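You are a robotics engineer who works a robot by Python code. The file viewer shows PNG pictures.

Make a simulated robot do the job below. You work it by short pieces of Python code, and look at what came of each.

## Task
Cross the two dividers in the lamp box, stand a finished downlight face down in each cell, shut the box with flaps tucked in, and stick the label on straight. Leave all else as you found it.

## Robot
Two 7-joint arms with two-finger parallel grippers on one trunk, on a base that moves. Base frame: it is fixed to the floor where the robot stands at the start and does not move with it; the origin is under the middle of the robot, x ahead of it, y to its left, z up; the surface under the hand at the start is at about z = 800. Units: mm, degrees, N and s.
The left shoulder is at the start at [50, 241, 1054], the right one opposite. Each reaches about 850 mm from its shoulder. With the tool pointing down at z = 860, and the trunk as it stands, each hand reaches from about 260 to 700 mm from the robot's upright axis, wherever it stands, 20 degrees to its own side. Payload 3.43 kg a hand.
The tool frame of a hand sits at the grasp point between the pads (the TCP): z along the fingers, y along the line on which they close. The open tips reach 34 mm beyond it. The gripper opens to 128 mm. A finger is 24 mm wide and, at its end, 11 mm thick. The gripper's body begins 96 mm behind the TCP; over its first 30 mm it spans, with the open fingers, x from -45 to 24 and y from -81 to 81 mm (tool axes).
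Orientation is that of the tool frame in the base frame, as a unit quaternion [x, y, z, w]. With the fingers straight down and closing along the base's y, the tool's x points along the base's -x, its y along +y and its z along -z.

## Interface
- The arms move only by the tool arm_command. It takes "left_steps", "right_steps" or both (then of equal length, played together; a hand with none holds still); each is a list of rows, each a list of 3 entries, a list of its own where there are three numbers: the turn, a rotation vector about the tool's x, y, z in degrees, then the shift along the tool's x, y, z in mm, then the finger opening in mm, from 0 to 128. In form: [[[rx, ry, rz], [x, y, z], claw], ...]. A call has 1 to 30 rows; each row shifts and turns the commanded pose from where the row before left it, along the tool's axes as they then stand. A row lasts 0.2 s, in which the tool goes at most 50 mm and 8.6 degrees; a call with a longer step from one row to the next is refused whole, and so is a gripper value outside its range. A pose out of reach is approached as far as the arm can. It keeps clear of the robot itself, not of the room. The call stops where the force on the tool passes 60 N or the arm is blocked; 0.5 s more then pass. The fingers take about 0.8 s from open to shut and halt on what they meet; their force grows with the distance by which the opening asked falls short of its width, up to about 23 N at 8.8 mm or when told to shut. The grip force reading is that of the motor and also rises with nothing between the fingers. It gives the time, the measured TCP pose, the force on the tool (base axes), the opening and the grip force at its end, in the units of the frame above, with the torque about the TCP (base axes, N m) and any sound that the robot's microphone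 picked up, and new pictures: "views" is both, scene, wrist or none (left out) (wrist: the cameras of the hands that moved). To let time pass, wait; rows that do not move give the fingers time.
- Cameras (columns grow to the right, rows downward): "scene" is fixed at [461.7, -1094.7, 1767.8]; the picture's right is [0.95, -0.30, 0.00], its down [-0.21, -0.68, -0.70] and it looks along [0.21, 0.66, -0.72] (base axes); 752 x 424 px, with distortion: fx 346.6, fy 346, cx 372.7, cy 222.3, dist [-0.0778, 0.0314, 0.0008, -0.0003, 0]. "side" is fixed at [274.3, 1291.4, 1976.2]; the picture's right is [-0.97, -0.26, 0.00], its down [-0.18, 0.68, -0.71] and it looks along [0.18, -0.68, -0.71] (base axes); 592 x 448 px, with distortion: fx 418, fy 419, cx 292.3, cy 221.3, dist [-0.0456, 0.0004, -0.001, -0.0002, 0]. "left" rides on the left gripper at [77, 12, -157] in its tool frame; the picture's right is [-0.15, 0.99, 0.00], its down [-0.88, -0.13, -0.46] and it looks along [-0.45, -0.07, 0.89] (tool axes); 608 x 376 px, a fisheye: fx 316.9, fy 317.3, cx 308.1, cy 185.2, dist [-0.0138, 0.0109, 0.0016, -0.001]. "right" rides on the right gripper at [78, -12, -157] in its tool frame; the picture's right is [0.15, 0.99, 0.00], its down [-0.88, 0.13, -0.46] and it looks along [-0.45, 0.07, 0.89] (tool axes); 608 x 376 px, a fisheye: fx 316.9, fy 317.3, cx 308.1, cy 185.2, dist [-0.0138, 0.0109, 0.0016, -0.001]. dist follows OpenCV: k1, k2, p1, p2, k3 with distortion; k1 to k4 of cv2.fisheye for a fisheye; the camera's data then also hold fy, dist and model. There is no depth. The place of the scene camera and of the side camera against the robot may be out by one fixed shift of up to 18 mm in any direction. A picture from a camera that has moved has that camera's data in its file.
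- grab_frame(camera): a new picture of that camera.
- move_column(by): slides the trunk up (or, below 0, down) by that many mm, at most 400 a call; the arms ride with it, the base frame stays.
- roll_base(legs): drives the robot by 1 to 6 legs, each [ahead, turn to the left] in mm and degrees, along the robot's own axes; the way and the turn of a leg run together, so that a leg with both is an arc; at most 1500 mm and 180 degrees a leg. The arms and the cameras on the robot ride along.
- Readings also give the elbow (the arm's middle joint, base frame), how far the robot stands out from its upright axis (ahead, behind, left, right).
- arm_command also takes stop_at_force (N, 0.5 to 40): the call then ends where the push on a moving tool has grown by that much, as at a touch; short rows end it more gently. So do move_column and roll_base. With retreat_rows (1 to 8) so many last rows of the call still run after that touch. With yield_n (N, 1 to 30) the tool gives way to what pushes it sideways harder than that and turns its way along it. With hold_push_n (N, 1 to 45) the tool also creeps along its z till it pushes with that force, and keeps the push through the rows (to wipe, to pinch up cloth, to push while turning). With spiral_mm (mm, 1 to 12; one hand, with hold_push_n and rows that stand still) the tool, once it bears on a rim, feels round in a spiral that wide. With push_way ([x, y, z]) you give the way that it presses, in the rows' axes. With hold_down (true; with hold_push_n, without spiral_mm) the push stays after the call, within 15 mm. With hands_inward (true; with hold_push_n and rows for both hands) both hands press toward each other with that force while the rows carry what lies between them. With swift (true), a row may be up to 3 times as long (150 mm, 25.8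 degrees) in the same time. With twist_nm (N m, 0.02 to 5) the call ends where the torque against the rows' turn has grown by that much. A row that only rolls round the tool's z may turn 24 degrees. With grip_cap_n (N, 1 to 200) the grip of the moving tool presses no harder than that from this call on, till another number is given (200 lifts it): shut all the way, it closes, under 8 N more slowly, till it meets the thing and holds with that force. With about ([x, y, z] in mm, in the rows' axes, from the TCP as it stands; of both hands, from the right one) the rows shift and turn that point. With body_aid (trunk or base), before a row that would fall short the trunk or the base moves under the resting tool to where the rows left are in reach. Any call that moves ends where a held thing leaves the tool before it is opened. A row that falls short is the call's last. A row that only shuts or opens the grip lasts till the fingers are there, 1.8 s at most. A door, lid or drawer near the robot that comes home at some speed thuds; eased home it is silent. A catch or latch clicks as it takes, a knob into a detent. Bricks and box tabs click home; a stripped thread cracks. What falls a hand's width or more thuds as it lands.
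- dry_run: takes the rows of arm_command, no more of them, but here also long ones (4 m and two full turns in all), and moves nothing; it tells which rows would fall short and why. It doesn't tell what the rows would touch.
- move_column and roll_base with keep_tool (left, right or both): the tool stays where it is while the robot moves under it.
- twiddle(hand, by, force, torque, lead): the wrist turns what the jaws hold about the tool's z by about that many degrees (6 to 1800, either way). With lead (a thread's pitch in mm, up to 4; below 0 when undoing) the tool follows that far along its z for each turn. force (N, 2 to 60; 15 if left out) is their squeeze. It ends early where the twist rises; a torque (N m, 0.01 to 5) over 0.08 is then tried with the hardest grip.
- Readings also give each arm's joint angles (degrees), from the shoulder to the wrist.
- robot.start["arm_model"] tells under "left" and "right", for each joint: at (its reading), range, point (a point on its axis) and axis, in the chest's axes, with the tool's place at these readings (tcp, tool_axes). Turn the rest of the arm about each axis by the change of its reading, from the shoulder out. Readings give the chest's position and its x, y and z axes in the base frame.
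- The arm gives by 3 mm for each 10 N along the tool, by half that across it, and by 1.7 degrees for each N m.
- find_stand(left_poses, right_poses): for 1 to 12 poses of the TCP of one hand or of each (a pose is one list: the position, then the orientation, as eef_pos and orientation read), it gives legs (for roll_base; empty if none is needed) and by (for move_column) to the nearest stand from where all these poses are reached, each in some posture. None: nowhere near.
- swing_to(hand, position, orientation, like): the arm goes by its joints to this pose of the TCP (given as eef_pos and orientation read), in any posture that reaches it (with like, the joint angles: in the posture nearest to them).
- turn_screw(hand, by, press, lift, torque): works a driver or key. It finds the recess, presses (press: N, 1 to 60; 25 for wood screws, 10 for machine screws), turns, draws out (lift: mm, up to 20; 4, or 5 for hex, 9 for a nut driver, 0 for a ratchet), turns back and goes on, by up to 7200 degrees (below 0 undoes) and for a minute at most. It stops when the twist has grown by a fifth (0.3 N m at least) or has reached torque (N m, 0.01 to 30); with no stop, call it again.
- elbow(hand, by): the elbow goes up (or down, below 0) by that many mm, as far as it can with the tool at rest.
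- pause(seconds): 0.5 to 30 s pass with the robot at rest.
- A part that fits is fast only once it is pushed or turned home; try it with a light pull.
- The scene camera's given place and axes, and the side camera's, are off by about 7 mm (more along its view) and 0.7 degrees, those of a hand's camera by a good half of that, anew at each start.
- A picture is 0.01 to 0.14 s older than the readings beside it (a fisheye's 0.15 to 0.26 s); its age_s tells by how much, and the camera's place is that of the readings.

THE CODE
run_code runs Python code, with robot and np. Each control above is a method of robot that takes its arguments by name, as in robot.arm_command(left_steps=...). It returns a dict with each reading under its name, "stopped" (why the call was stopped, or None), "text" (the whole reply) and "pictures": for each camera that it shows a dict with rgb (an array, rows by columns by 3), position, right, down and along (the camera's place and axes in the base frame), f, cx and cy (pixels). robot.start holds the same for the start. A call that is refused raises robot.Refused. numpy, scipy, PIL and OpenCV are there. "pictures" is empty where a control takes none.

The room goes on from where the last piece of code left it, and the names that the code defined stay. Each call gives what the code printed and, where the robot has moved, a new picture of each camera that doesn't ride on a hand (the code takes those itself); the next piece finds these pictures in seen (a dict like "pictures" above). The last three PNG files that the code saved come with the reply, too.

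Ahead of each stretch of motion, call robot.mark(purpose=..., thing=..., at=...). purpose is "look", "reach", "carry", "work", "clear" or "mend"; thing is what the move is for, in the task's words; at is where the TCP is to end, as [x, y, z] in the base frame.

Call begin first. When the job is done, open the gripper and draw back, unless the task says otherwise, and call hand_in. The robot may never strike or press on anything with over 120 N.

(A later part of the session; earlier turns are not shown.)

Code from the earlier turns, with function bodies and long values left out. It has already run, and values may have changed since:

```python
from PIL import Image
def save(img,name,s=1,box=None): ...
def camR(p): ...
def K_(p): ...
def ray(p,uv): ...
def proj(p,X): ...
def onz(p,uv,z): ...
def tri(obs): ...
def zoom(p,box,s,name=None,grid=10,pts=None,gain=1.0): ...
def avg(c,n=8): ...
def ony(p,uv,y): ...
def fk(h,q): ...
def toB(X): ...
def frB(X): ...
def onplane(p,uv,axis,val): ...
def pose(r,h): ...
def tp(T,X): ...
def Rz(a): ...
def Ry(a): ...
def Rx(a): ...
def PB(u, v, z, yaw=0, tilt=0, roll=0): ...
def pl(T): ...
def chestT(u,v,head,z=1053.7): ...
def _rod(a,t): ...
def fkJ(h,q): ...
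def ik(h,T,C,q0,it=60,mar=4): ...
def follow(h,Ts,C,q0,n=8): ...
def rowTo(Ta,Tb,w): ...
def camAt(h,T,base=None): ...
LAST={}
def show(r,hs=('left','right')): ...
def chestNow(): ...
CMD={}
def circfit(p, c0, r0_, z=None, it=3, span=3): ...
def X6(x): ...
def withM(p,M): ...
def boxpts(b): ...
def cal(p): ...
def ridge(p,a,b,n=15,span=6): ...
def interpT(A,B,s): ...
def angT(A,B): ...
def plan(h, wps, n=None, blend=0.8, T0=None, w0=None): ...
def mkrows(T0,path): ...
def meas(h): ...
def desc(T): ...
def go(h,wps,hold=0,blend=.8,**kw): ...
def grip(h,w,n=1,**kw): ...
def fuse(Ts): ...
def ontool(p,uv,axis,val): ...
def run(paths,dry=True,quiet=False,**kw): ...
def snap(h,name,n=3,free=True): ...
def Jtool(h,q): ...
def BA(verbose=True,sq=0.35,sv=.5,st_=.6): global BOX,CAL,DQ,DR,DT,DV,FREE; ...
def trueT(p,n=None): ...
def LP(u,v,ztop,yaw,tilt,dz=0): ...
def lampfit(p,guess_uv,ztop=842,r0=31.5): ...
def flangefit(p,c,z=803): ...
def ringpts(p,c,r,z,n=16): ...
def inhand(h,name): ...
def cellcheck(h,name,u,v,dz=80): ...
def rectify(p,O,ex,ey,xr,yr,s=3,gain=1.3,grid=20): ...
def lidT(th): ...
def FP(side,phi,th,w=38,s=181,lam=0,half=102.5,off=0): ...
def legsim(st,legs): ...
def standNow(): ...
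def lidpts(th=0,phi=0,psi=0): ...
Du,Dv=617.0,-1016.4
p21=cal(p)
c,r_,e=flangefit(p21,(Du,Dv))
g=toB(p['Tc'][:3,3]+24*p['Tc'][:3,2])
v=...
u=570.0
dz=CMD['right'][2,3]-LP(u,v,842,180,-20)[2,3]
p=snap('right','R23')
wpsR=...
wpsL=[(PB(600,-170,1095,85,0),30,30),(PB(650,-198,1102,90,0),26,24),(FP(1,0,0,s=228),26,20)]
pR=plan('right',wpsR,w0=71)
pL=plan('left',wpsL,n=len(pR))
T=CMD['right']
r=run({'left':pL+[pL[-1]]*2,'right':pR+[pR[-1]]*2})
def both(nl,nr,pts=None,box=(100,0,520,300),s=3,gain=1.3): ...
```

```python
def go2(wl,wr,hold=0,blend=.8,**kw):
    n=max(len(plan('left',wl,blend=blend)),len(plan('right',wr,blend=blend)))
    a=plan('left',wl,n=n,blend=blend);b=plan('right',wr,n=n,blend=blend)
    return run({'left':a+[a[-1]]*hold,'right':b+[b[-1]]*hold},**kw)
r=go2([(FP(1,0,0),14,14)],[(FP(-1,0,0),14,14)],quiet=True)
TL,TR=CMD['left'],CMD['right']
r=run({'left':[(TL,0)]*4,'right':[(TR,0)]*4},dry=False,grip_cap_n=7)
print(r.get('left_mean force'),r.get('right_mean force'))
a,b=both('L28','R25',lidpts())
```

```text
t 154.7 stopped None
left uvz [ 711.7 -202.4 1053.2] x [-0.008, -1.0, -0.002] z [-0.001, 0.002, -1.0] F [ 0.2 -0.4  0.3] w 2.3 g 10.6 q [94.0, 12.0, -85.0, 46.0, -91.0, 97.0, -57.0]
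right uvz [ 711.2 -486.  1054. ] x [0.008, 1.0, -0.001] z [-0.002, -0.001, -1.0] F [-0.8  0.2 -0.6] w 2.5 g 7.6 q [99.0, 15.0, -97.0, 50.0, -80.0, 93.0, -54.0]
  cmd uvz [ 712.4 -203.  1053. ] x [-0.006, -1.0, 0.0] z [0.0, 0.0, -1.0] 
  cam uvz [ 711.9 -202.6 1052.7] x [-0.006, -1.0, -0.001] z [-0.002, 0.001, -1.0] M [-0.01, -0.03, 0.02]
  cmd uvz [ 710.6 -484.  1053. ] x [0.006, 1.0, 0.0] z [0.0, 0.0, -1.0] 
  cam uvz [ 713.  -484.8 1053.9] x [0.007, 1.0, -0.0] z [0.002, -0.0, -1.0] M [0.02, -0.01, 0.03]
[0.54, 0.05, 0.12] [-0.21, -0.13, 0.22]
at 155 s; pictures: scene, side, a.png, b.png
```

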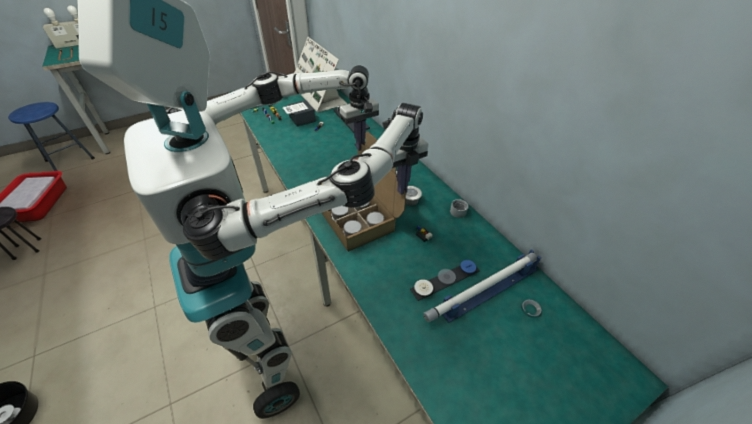

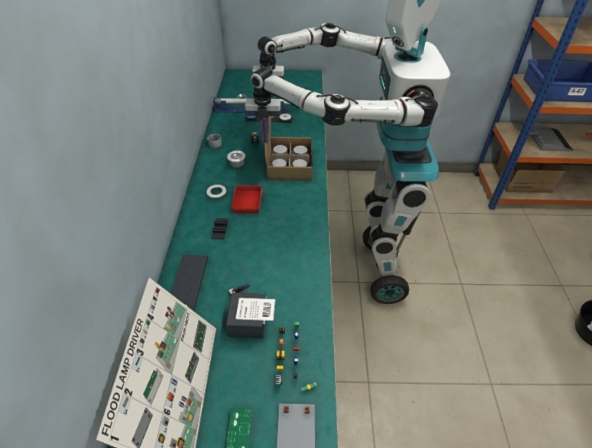

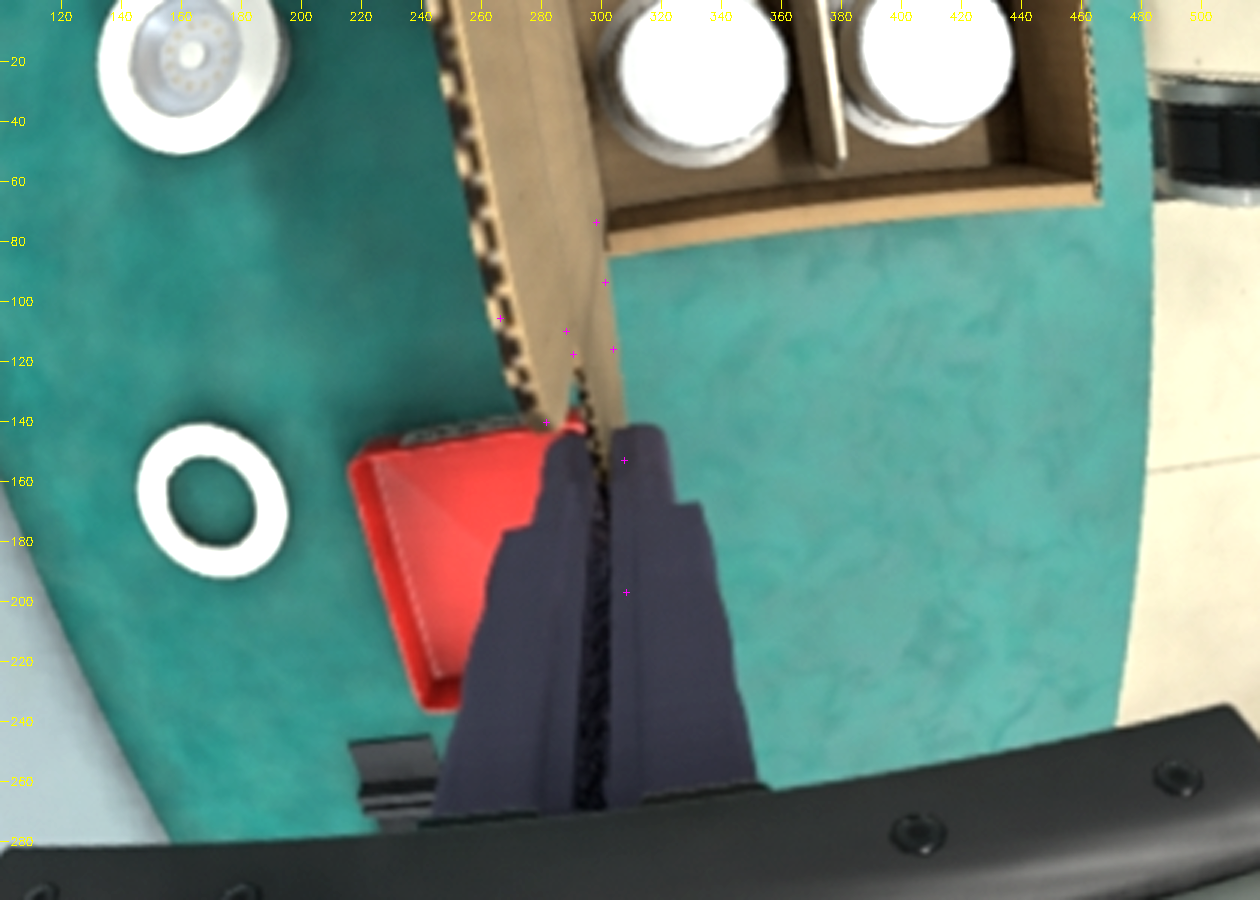

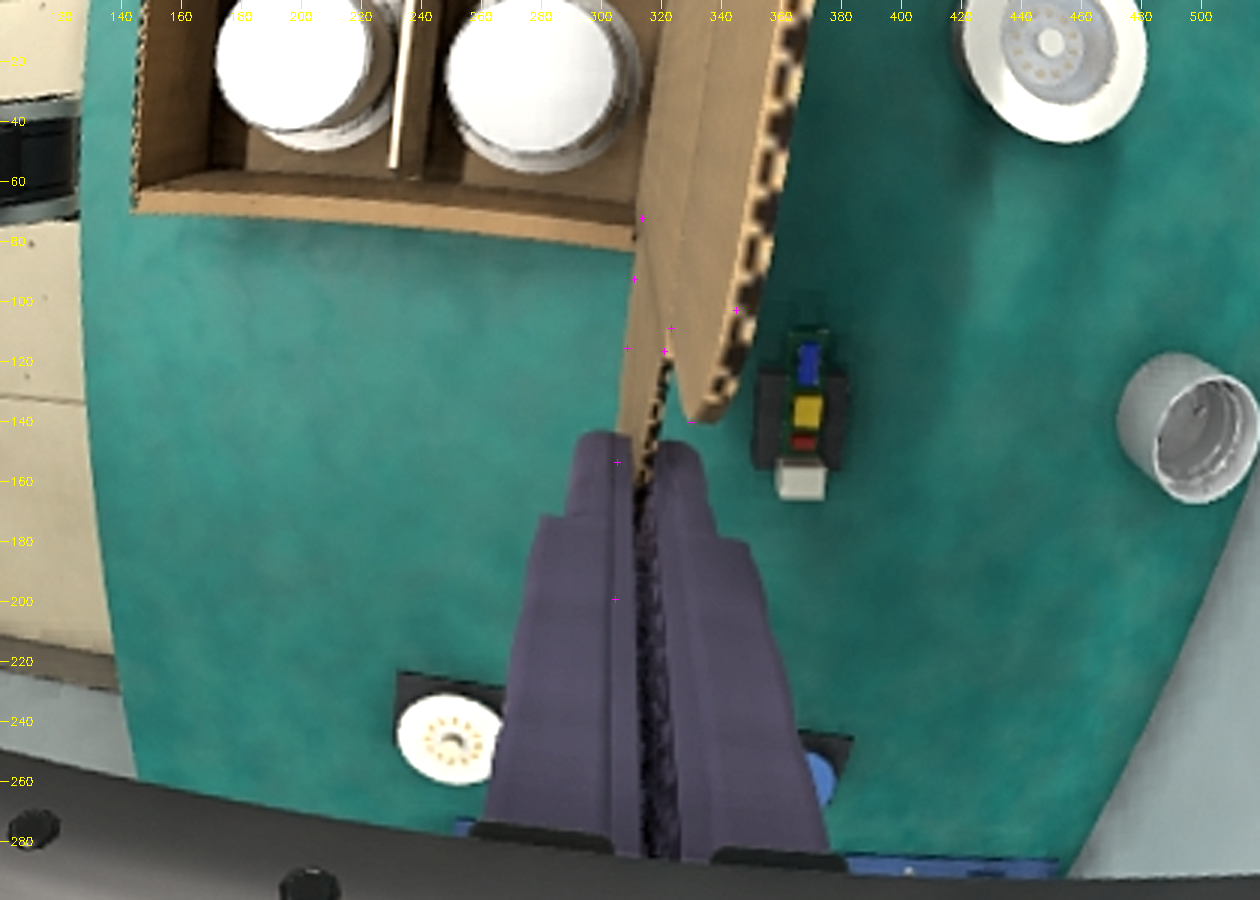

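```python
robot.mark(purpose='work',thing='fold the side flaps of the lamp box',at=pl(FP(-1,91,0))[:3])
def ease(a,b,n):
    s=np.linspace(0,1,n+1)[1:];return a+(b-a)*(0.55*s+0.45*(1-np.cos(np.pi*s))/2)
ph=ease(0,91,16)
r=run({'left':[(FP(1,f,0),0) for f in ph]+[(FP(1,91,0),0)]*3,'right':[(FP(-1,f,0),0) for f in ph]+[(FP(-1,91,0),0)]*3},stop_at_force=12)
print(toB(r.get('left_mean force',[0,0,0])),toB(r.get('right_mean force',[0,0,0])))
a,b=both('L29','R26',np.vstack([lidpts(0,91),list(boxpts(BOX).values())]),box=(0,0,608,300),s=2)
```

```text
t 158.7 stopped None
left uvz [ 674.7 -241.4 1054.4] x [1.0, 0.011, 0.002] z [0.002, 0.002, -1.0] F [1.2 2.9 1. ] w 2.3 g 10.9 q [94.0, 14.0, -84.0, 60.0, -90.0, 98.0, 46.0]
right uvz [ 673.5 -444.6 1054.5] x [1.0, -0.019, -0.0] z [-0.0, -0.002, -1.0] F [-1.6  1.8 -0.3] w 2.6 g 6.9 q [104.0, 16.0, -102.0, 63.0, -75.0, 89.0, 47.0]
  cmd uvz [ 674.1 -241.4 1053. ] x [1.0, 0.011, 0.0] z [0.0, 0.0, -1.0] 
  cam uvz [ 674.8 -241.  1053.8] x [1.0, 0.01, 0.001] z [0.001, -0.0, -1.0] M [0.04, 0.03, -0.01]
  cmd uvz [ 672.9 -445.1 1053. ] x [1.0, -0.024, 0.0] z [0.0, 0.0, -1.0] 
  cam uvz [ 671.9 -444.8 1053. ] x [1.0, -0.019, -0.003] z [-0.004, -0.005, -1.0] M [-0.02, 0.03, 0.16]
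[1.7 2.8 0.4] [-2.   1.2  0.1]
at 159 s; pictures: scene, side, a.png, b.png
```

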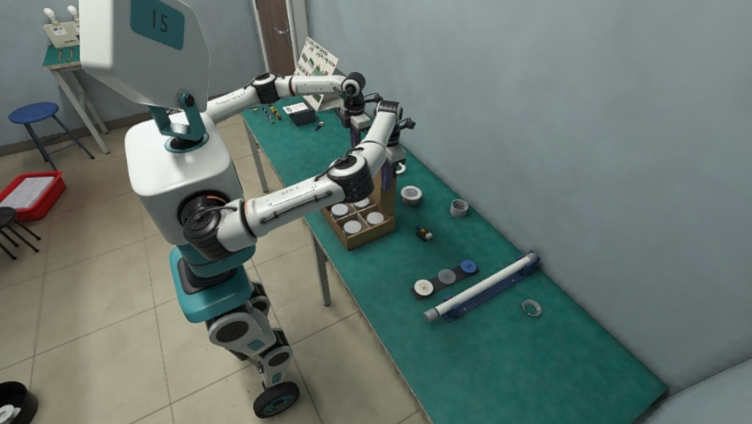

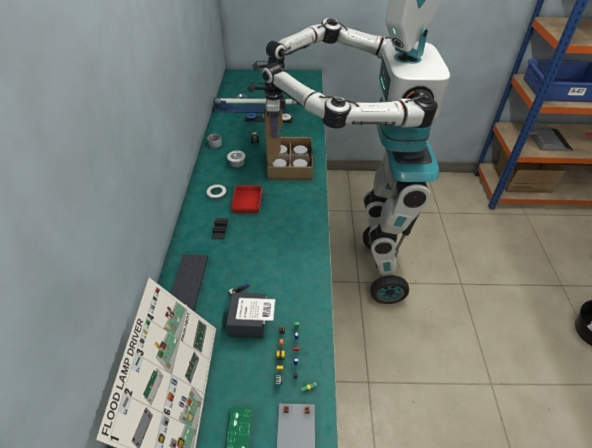

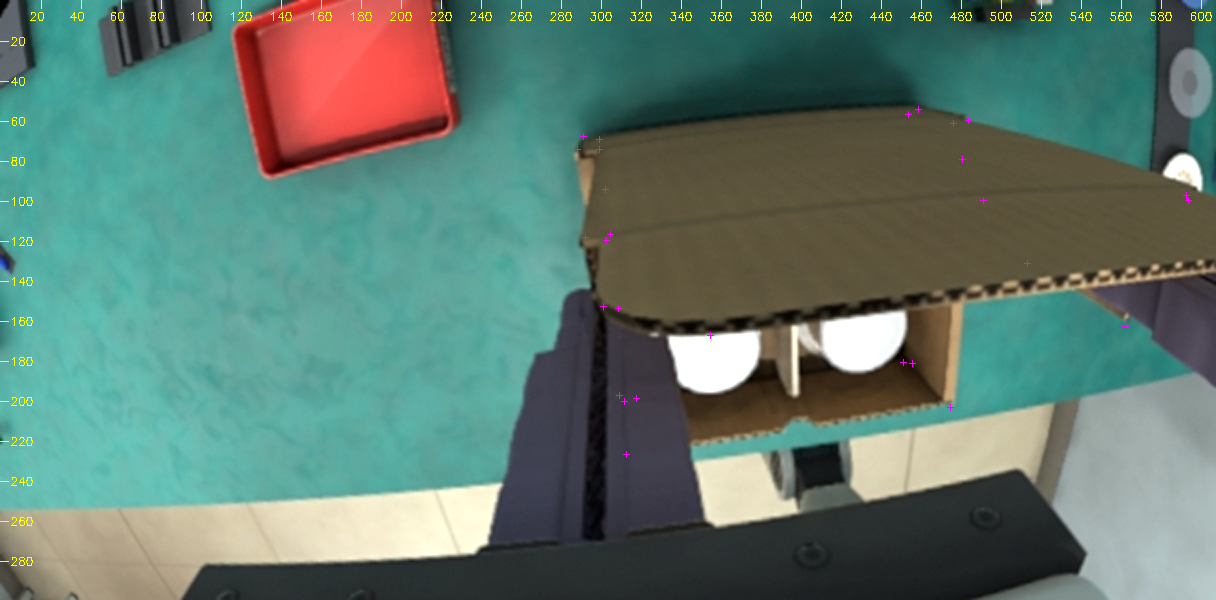

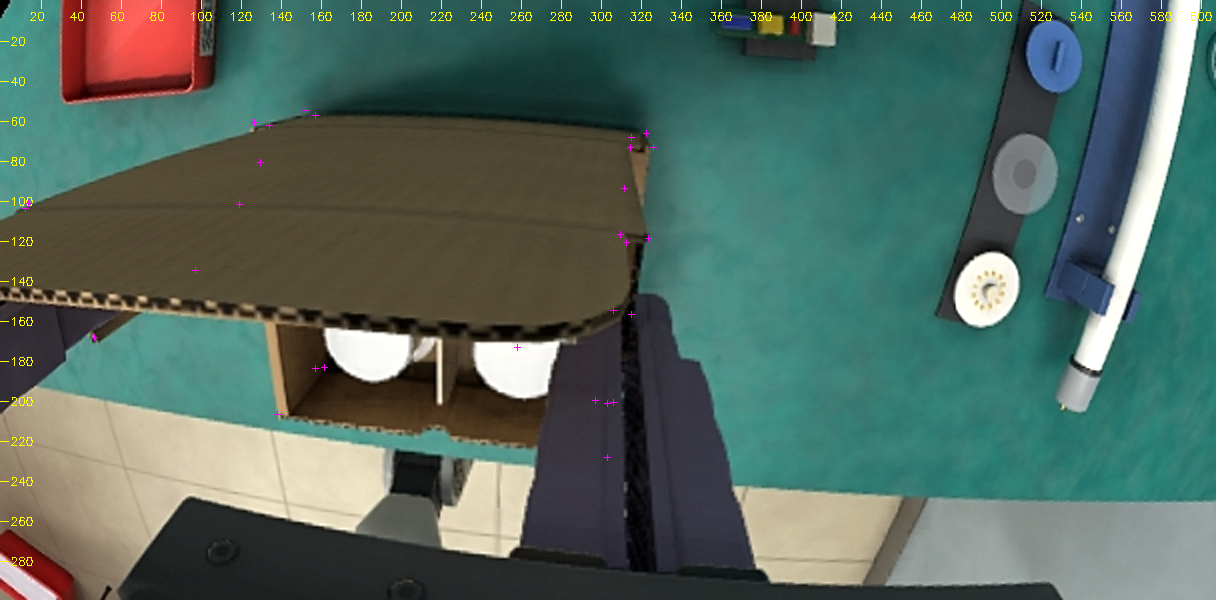

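```python
allp=np.vstack([lidpts(0,91),list(boxpts(BOX).values())])
Image.fromarray(np.hstack([zoom(a,(270,55,340,185),9,gain=2.0,pts=proj(a,allp)),zoom(b,(275,55,345,185),9,gain=2.0,pts=proj(b,allp))])).save('a.png')
s3=cal(snap('scene','S3')|{'hand':'scene'});d3=cal(snap('side','D4')|{'hand':'side'})
Image.fromarray(np.hstack([zoom(s3,(315,150,415,255),7,gain=1.3,pts=proj(s3,allp)),zoom(d3,(245,85,325,190),7,gain=1.3,pts=proj(d3,allp))])).save('b.png')
```

```text
at 159 s; pictures: a.png, b.png
```

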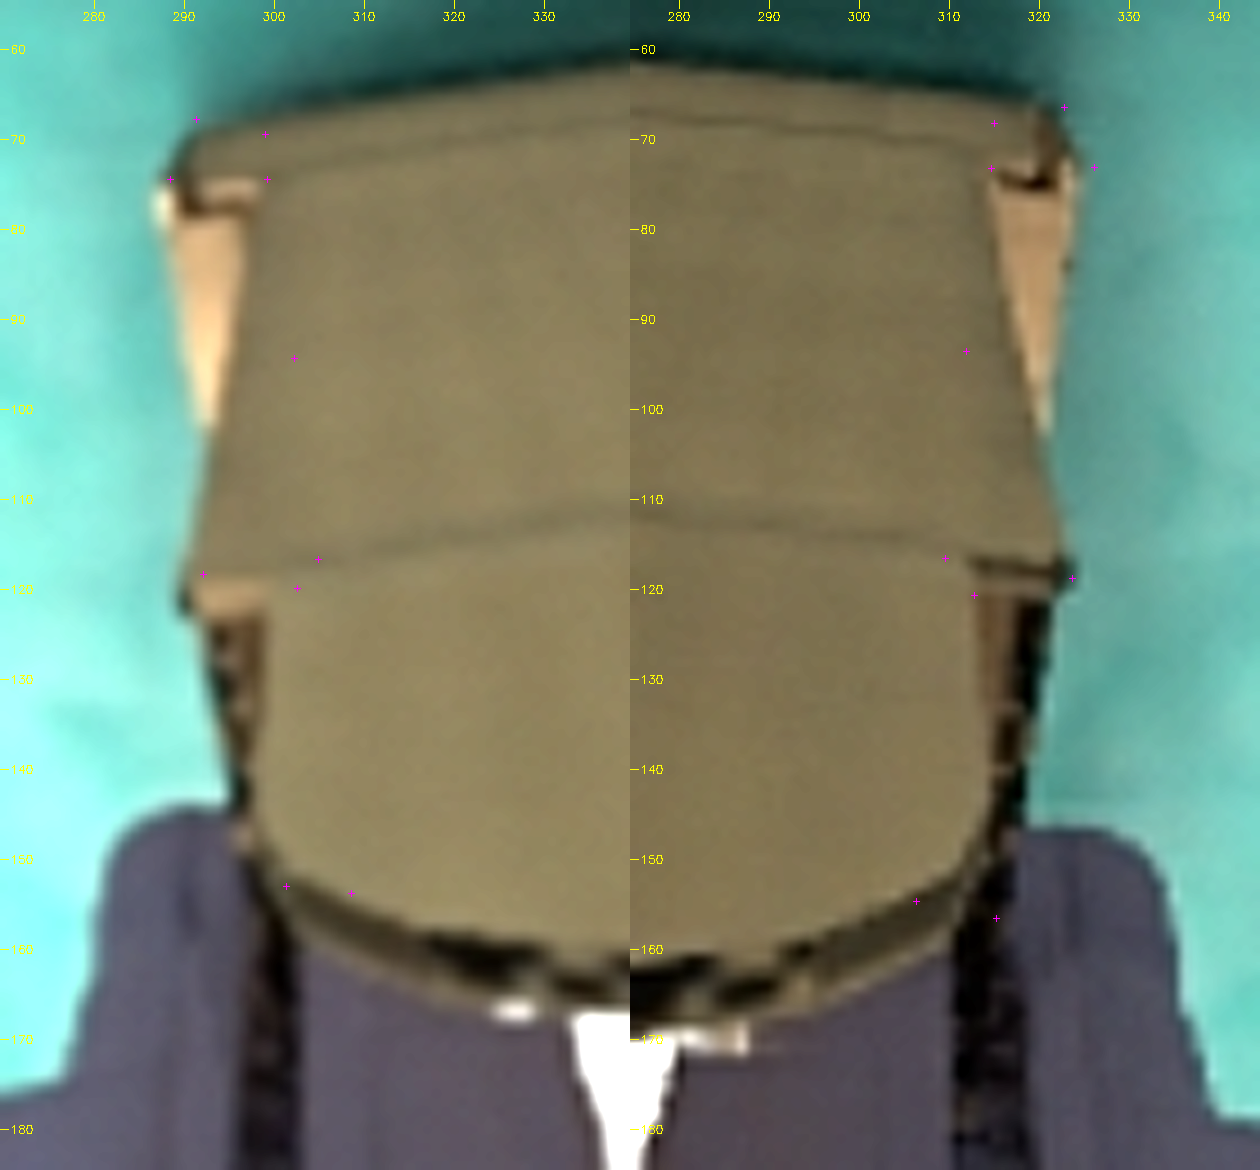

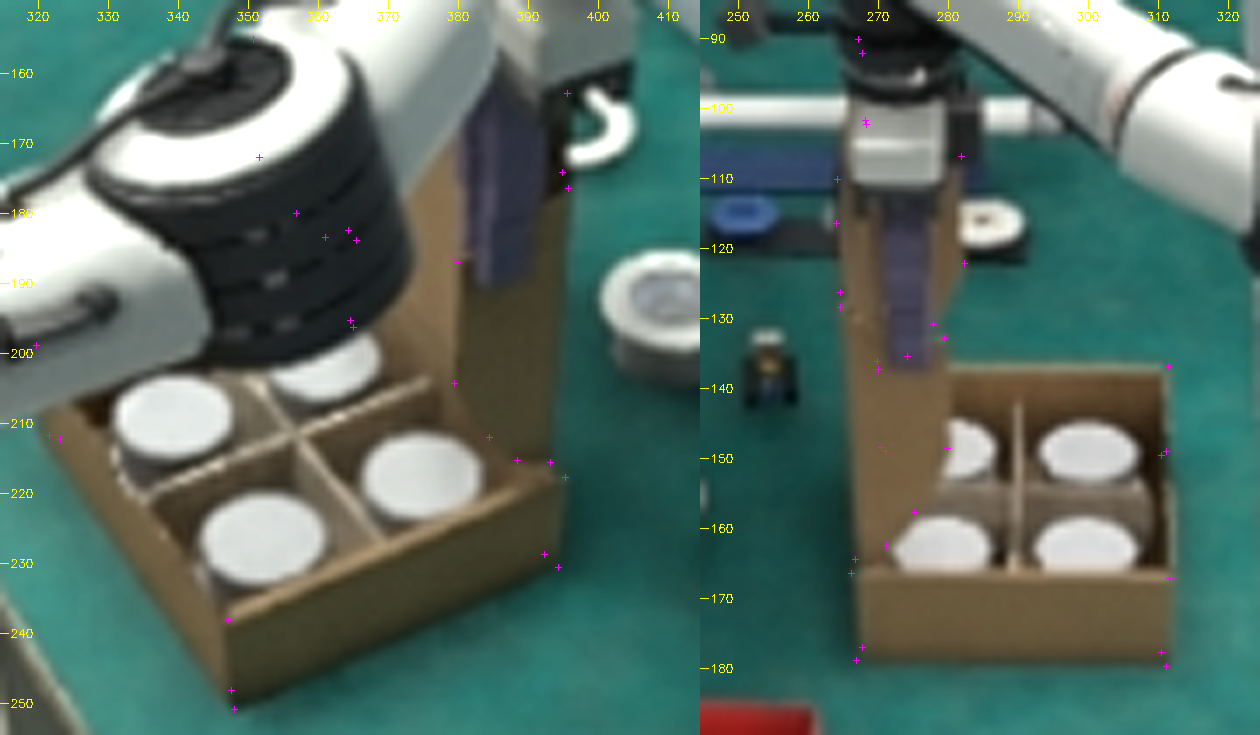

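```python
HIN=np.array([711.5,-343.0,872.])
robot.mark(purpose='work',thing='lower the lid of the lamp box',at=pl(FP(-1,91,55))[:3])
th=ease(0,55,27)
r=run({'left':[(FP(1,91,t),0) for t in th]+[(FP(1,91,55),0)]*3,'right':[(FP(-1,91,t),0) for t in th]+[(FP(-1,91,55),0)]*3},stop_at_force=12)
print(toB(r.get('left_mean force',[0,0,0])),toB(r.get('right_mean force',[0,0,0])))
thn=np.degrees(np.arccos(-CMD['left'][2,2]));print(thn)
a,b=both('L30','R27',np.vstack([lidpts(thn,91),list(boxpts(BOX).values())]),box=(0,0,608,300),s=2)
s3=cal(snap('scene','S4')|{'hand':'scene'});d3=cal(snap('side','D5')|{'hand':'side'})
Image.fromarray(np.hstack([zoom(s3,(305,150,415,255),6,gain=1.3),zoom(d3,(245,85,345,190),6,gain=1.3)])).save('c.png')
```

```text
t 166.7 stopped None
left uvz [ 540.4 -241.   947.4] x [0.572, 0.008, 0.82] z [0.82, -0.012, -0.572] F [-2.5 -2.3  4.8] w 2.3 g 11.0 q [94.0, 24.0, -126.0, 134.0, -162.0, 92.0, 125.0]
right uvz [ 541.8 -445.1  945.3] x [0.574, -0.022, 0.819] z [0.819, -0.009, -0.574] F [-2.1 -1.8  0.1] w 2.7 g 5.5 q [95.0, 22.0, -127.0, 134.0, -159.0, 94.0, 130.0]
  cmd uvz [ 542.1 -240.1  944.7] x [0.574, 0.014, 0.819] z [0.819, -0.005, -0.574] 
  cam uvz [ 540.9 -240.7  946.8] x [0.573, 0.007, 0.819] z [0.819, -0.009, -0.573] M [0.23, -0.05, 0.04]
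  cmd uvz [ 540.8 -443.8  944.7] x [0.573, -0.021, 0.819] z [0.819, -0.005, -0.574] 
  cam uvz [ 540.5 -445.1  945. ] x [0.575, -0.022, 0.818] z [0.818, -0.01, -0.576] M [0.0, 0.08, 0.02]
[-2.7 -1.4  3.4] [-1.6 -1.8  0.4]
55.00000000000001
at 167 s; pictures: scene, side, a.png, b.png, c.png
```

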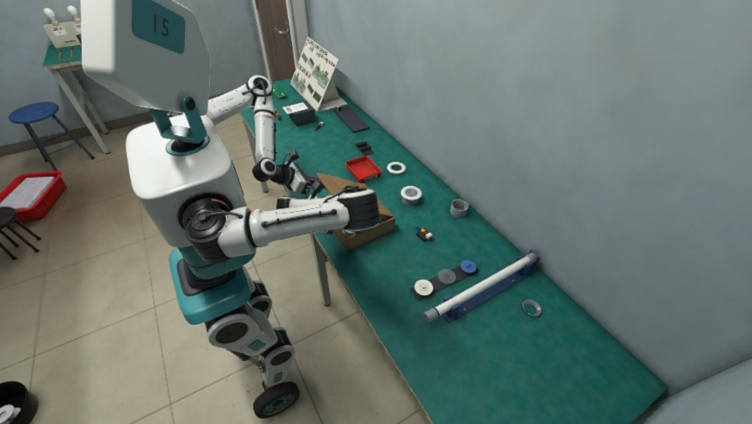

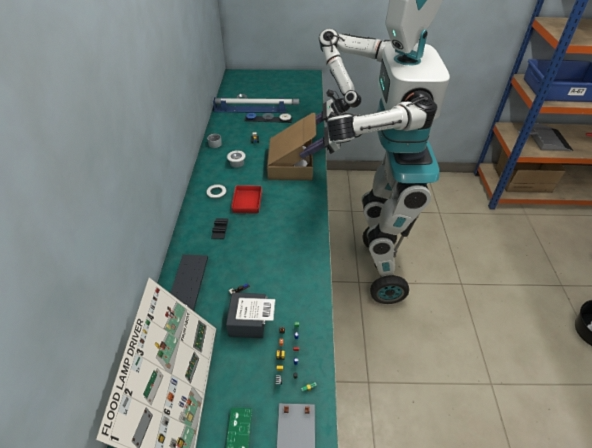

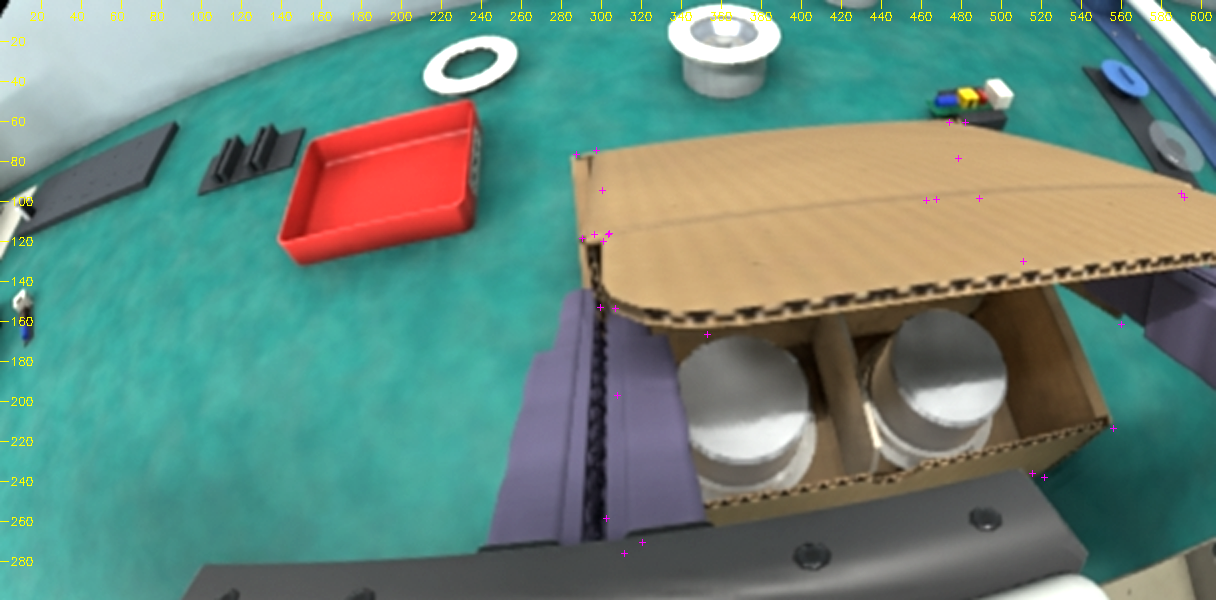

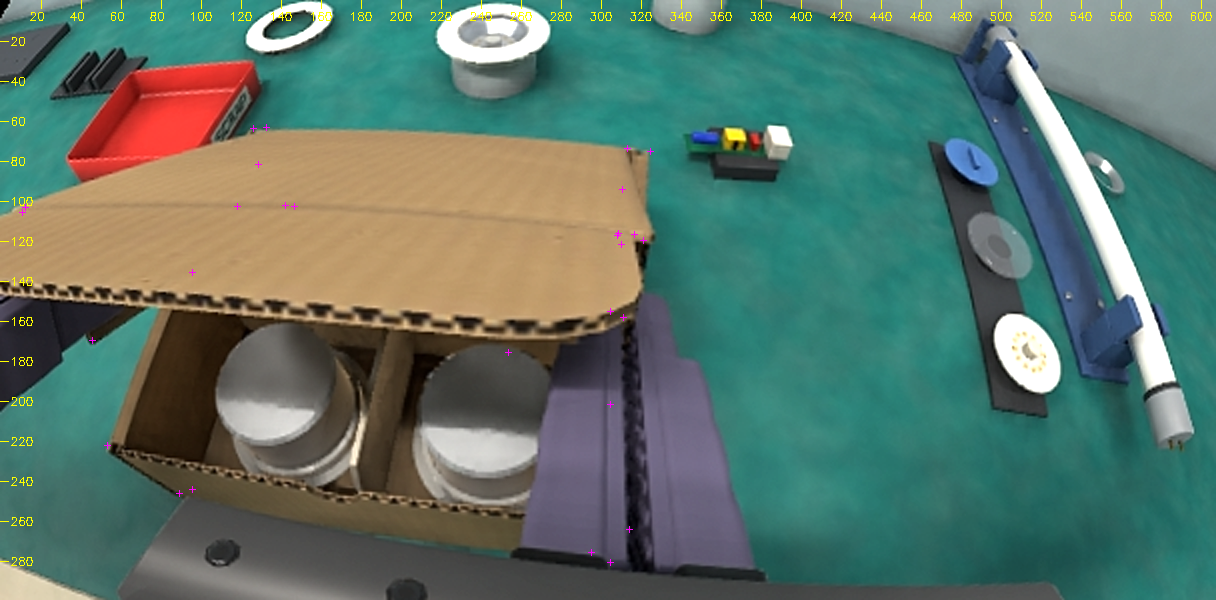

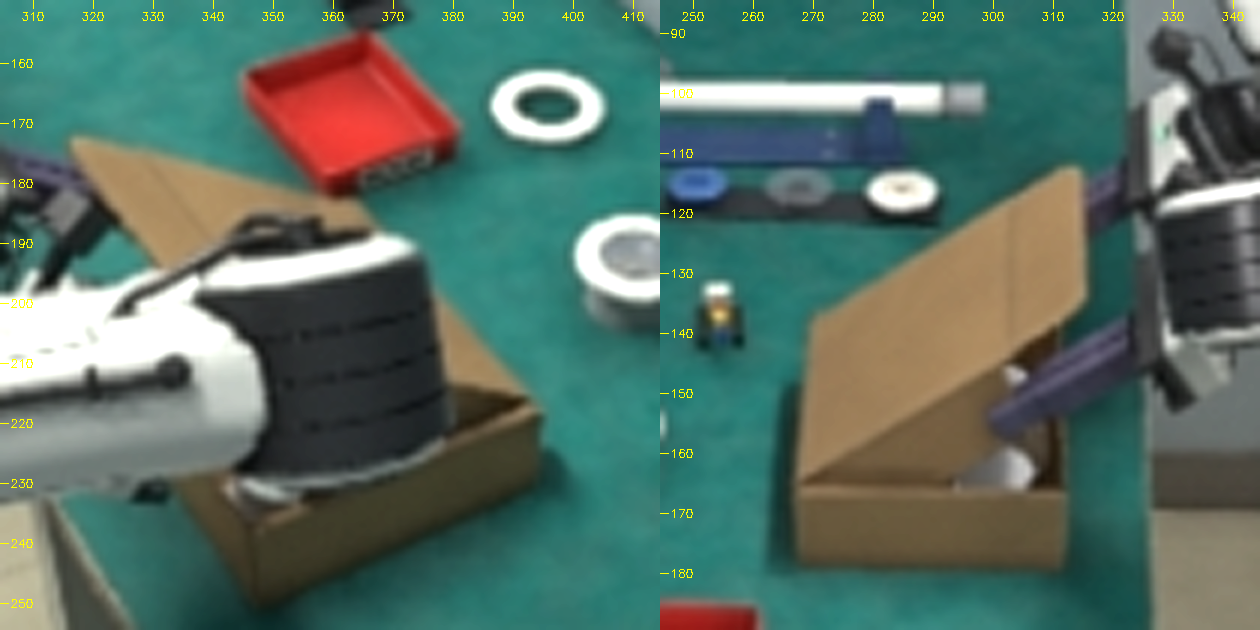

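```python
TL=CMD['left']
r=run({'left':[(TL,8),(TL,16),(TL,18),(TL,18),(TL,18)]},dry=False)
r=robot.pause(seconds=0.6);LAST['r']=r
print(r['text'])
a,b=both('L31','R28',None,box=(220,50,420,280),s=4,gain=1.2)
```

```text
t 169.2 stopped None
left uvz [ 540.6 -241.   947.1] x [0.574, 0.007, 0.819] z [0.819, -0.007, -0.574] F [ 0.1  0.2 -0.7] w 17.8 g 0.1 q [93.0, 24.0, -125.0, 134.0, -162.0, 92.0, 125.0]
  cmd uvz [ 542.1 -240.1  944.7] x [0.574, 0.014, 0.819] z [0.819, -0.005, -0.574] 
  cam uvz [ 540.9 -240.5  946.5] x [0.575, 0.008, 0.818] z [0.818, -0.007, -0.575] M [0.01, 0.0, -0.03]
t: 169.8
left_eef_pos: [581.7, -109.1, 947.3]
left_orientation: [0.881, 0.105, 0.459, -0.049]
left_force: [0.0, 0.5, -0.1]
left_mean force: [0.17, -0.04, -0.08]
left_moment: [0.01, -0.01, -0.02]
left_width: 17.8
left_finger_force: 0.0
left_joint angles: [93.5, 24.1, -125.3, 133.9, -161.8, 91.8, 124.7]
left_elbow: [421.4, 114.2, 1221.3]
right_eef_pos: [630.4, -307.2, 945.6]
right_orientation: [0.882, 0.092, 0.458, -0.055]
right_force: [-2.8, -3.6, 1.9]
right_mean force: [-1.6, -2.37, 1.33]
right_moment: [0.0, 0.07, 0.03]
right_width: 2.7
right_finger_force: 6.3
right_joint angles: [95.3, 22.0, -127.3, 133.9, -159.2, 93.6, 129.5]
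right_elbow: [594.6, -562.4, 1228.8]
trunk travel left (down, up): [-386.0, 15.0]
robot x, y, heading: [183.7, -313.4, 14.5]
stands out: [476.0, 280.0, 421.0, 411.0]
chest position: [178.3, -314.0, 1215.3]
chest axes: [[0.9687, 0.2483, 0.0003], [-0.2483, 0.9687, 0.0002], [-0.0003, -0.0003, 1.0]]
stops so far: 1
at 170 s; pictures: scene, side, a.png, b.png
```

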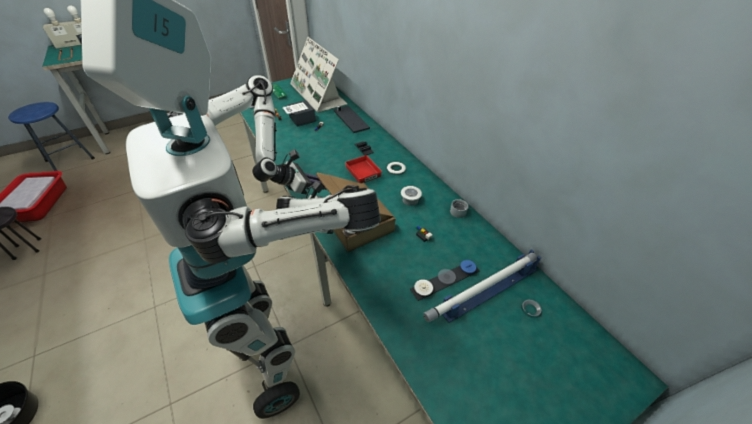

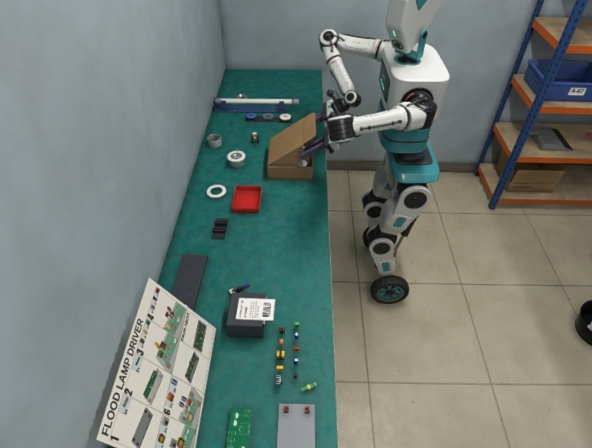

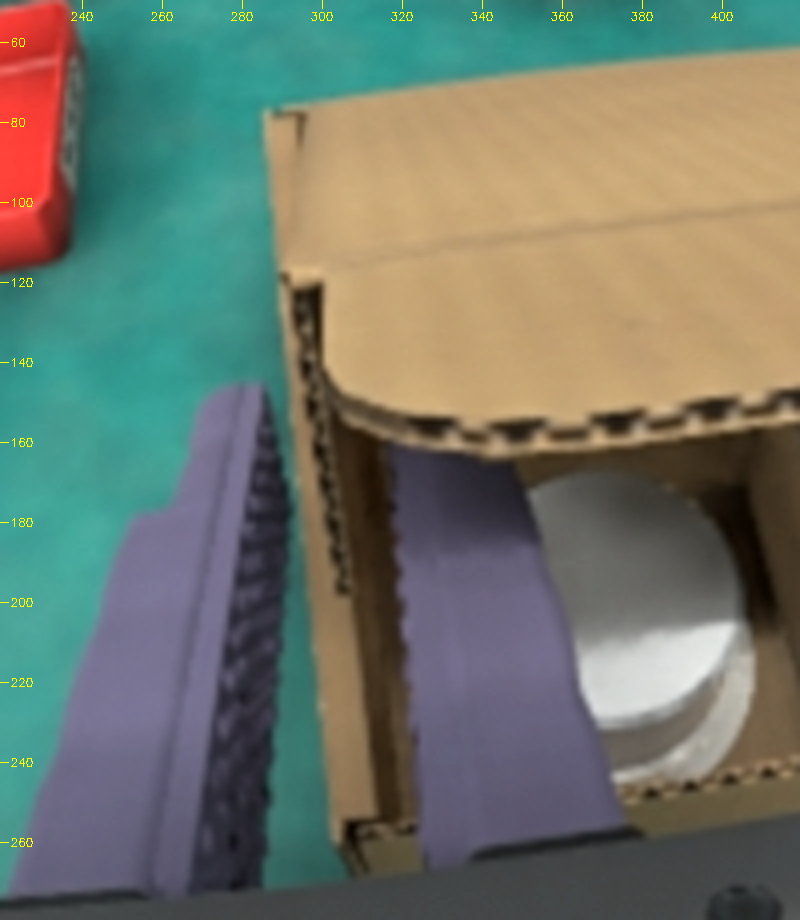

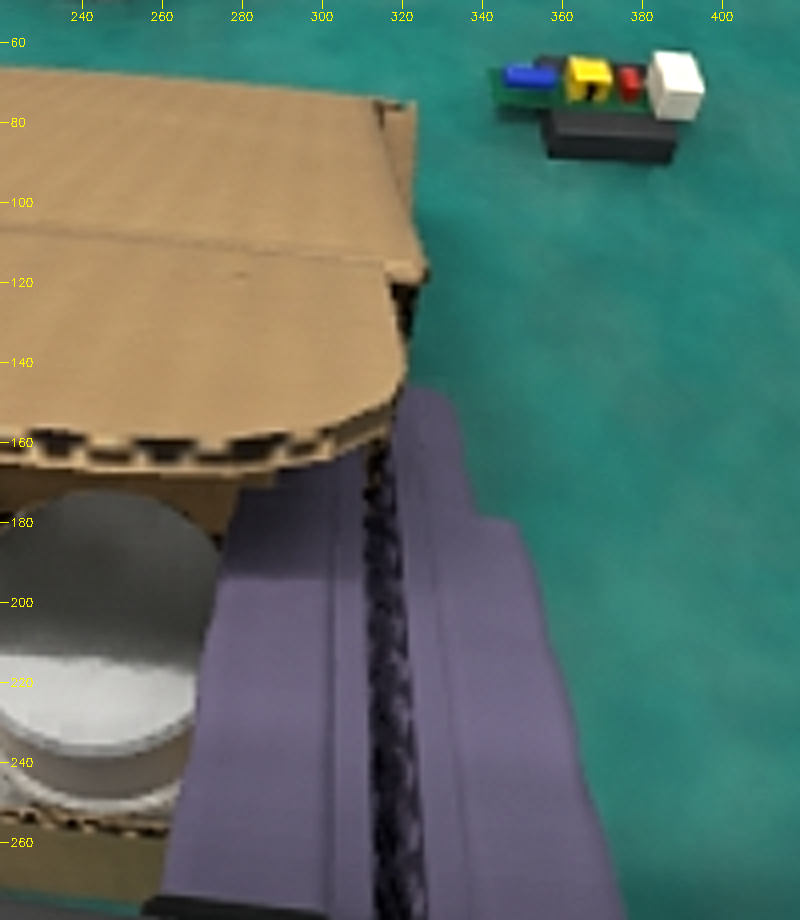

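```python
a=cal('L31');b=cal('R28')
def inlid(X,th): return tp(np.linalg.inv(lidT(th)),X)
def onlid(p,uv,th,off=0):
    Ti=np.linalg.inv(lidT(th));d=ray(p,uv)@Ti[:3,:3].T;o=tp(Ti,p['position'])[0];t=(off-o[0])/d[:,0];return o+d*t[:,None]
zoom(a,(270,50,608,270),4,'a.png',gain=1.1);zoom(b,(0,50,338,270),4,'b.png',gain=1.1)
def FF(psi,th,l=45,vt=69,side=1,off=0,S=187):
    g=np.radians(psi);f=np.array([-np.sin(g),0,np.cos(g)]);n=np.array([np.cos(g),0,np.sin(g)]);z=np.array([0,-side*1.,0]);x=-f
    M=np.eye(4);M[:3,:3]=np.c_[x,np.cross(z,x),z];M[:3,3]=np.array([0,side*(vt+34),S])+l*f+off*n;return lidT(th)@M
W1=FP(1,91,55,s=211);W2=FP(1,91,55,s=211,off=32);W4=FF(0,55,vt=112)
def about(A,B,s,d=34):
    P=np.eye(4);P[2,3]=d;return interpT(A@P,B@P,s)@np.linalg.inv(P)
W3=about(W2,W4,.5);W3[:3,3]+=frB([0,14,0])
seq=[W1,W2,W3,W4,FF(0,55),FF(45,55),FF(94,55),FF(94,62),FF(94,62,vt=112)]
follow('left',seq,chestNow(),LAST['r']['left_joint angles'])
print(robot.dry_run(left_steps=mkrows(CMD['left'],[(T,18) for T in seq[:5]]))['text'])
```

```text
[ 517.5 -240.   961.9] q [  97.   22. -127.  139. -158.   95.  130.] err 0.0 elb [ 438.   -1. 1241.] wr [ 324. -239. 1097.]
[ 517.4 -208.   961.4] q [ 102.   24. -134.  140. -160.   91.  133.] err 8.8 elb [ 430.   12. 1262.] wr [ 330. -215. 1093.]
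[ 521.7 -182.2  995.7] q [  88.   76. -101.  127.  -83.   32.   57.] err 0.0 elb [ 237.  192. 1208.] wr [ 438.  -24. 1150.]
[ 522.4 -195.8 1005.1] q [ 60.  62. -89.  91.  -1.  62.   7.] err 0.0 elb [ 282.  163. 1135.] wr [ 524.   40. 1005.]
[ 522.1 -238.8 1005.1] q [ 60.  59. -89.  95.  -2.  55.   7.] err 0.0 elb [ 297.  152. 1127.] wr [ 524.   -3. 1005.]
[ 514.6 -238.8  971.4] q [ 49.  57. -79.  92.  -8.  57. -38.] err 0.1 elb [ 286.  146. 1096.] wr [516.  -3. 972.]
[ 535.8 -238.9  940.7] q [ 41.  50. -69.  82. -16.  62. -83.] err 0.2 elb [ 290.  122. 1059.] wr [537.  -3. 941.]
[ 528.7 -238.9  918.7] q [ 38.  48. -68.  79. -17.  63. -92.] err 0.0 elb [ 286.  116. 1047.] wr [530.  -3. 919.]
[ 529.  -195.9  918.7] q [ 38.  51. -67.  76. -16.  70. -93.] err 0.0 elb [ 278.  128. 1056.] wr [530.  40. 919.]
every row is in reach
at 170 s; pictures: scene, side, a.png, b.png
```

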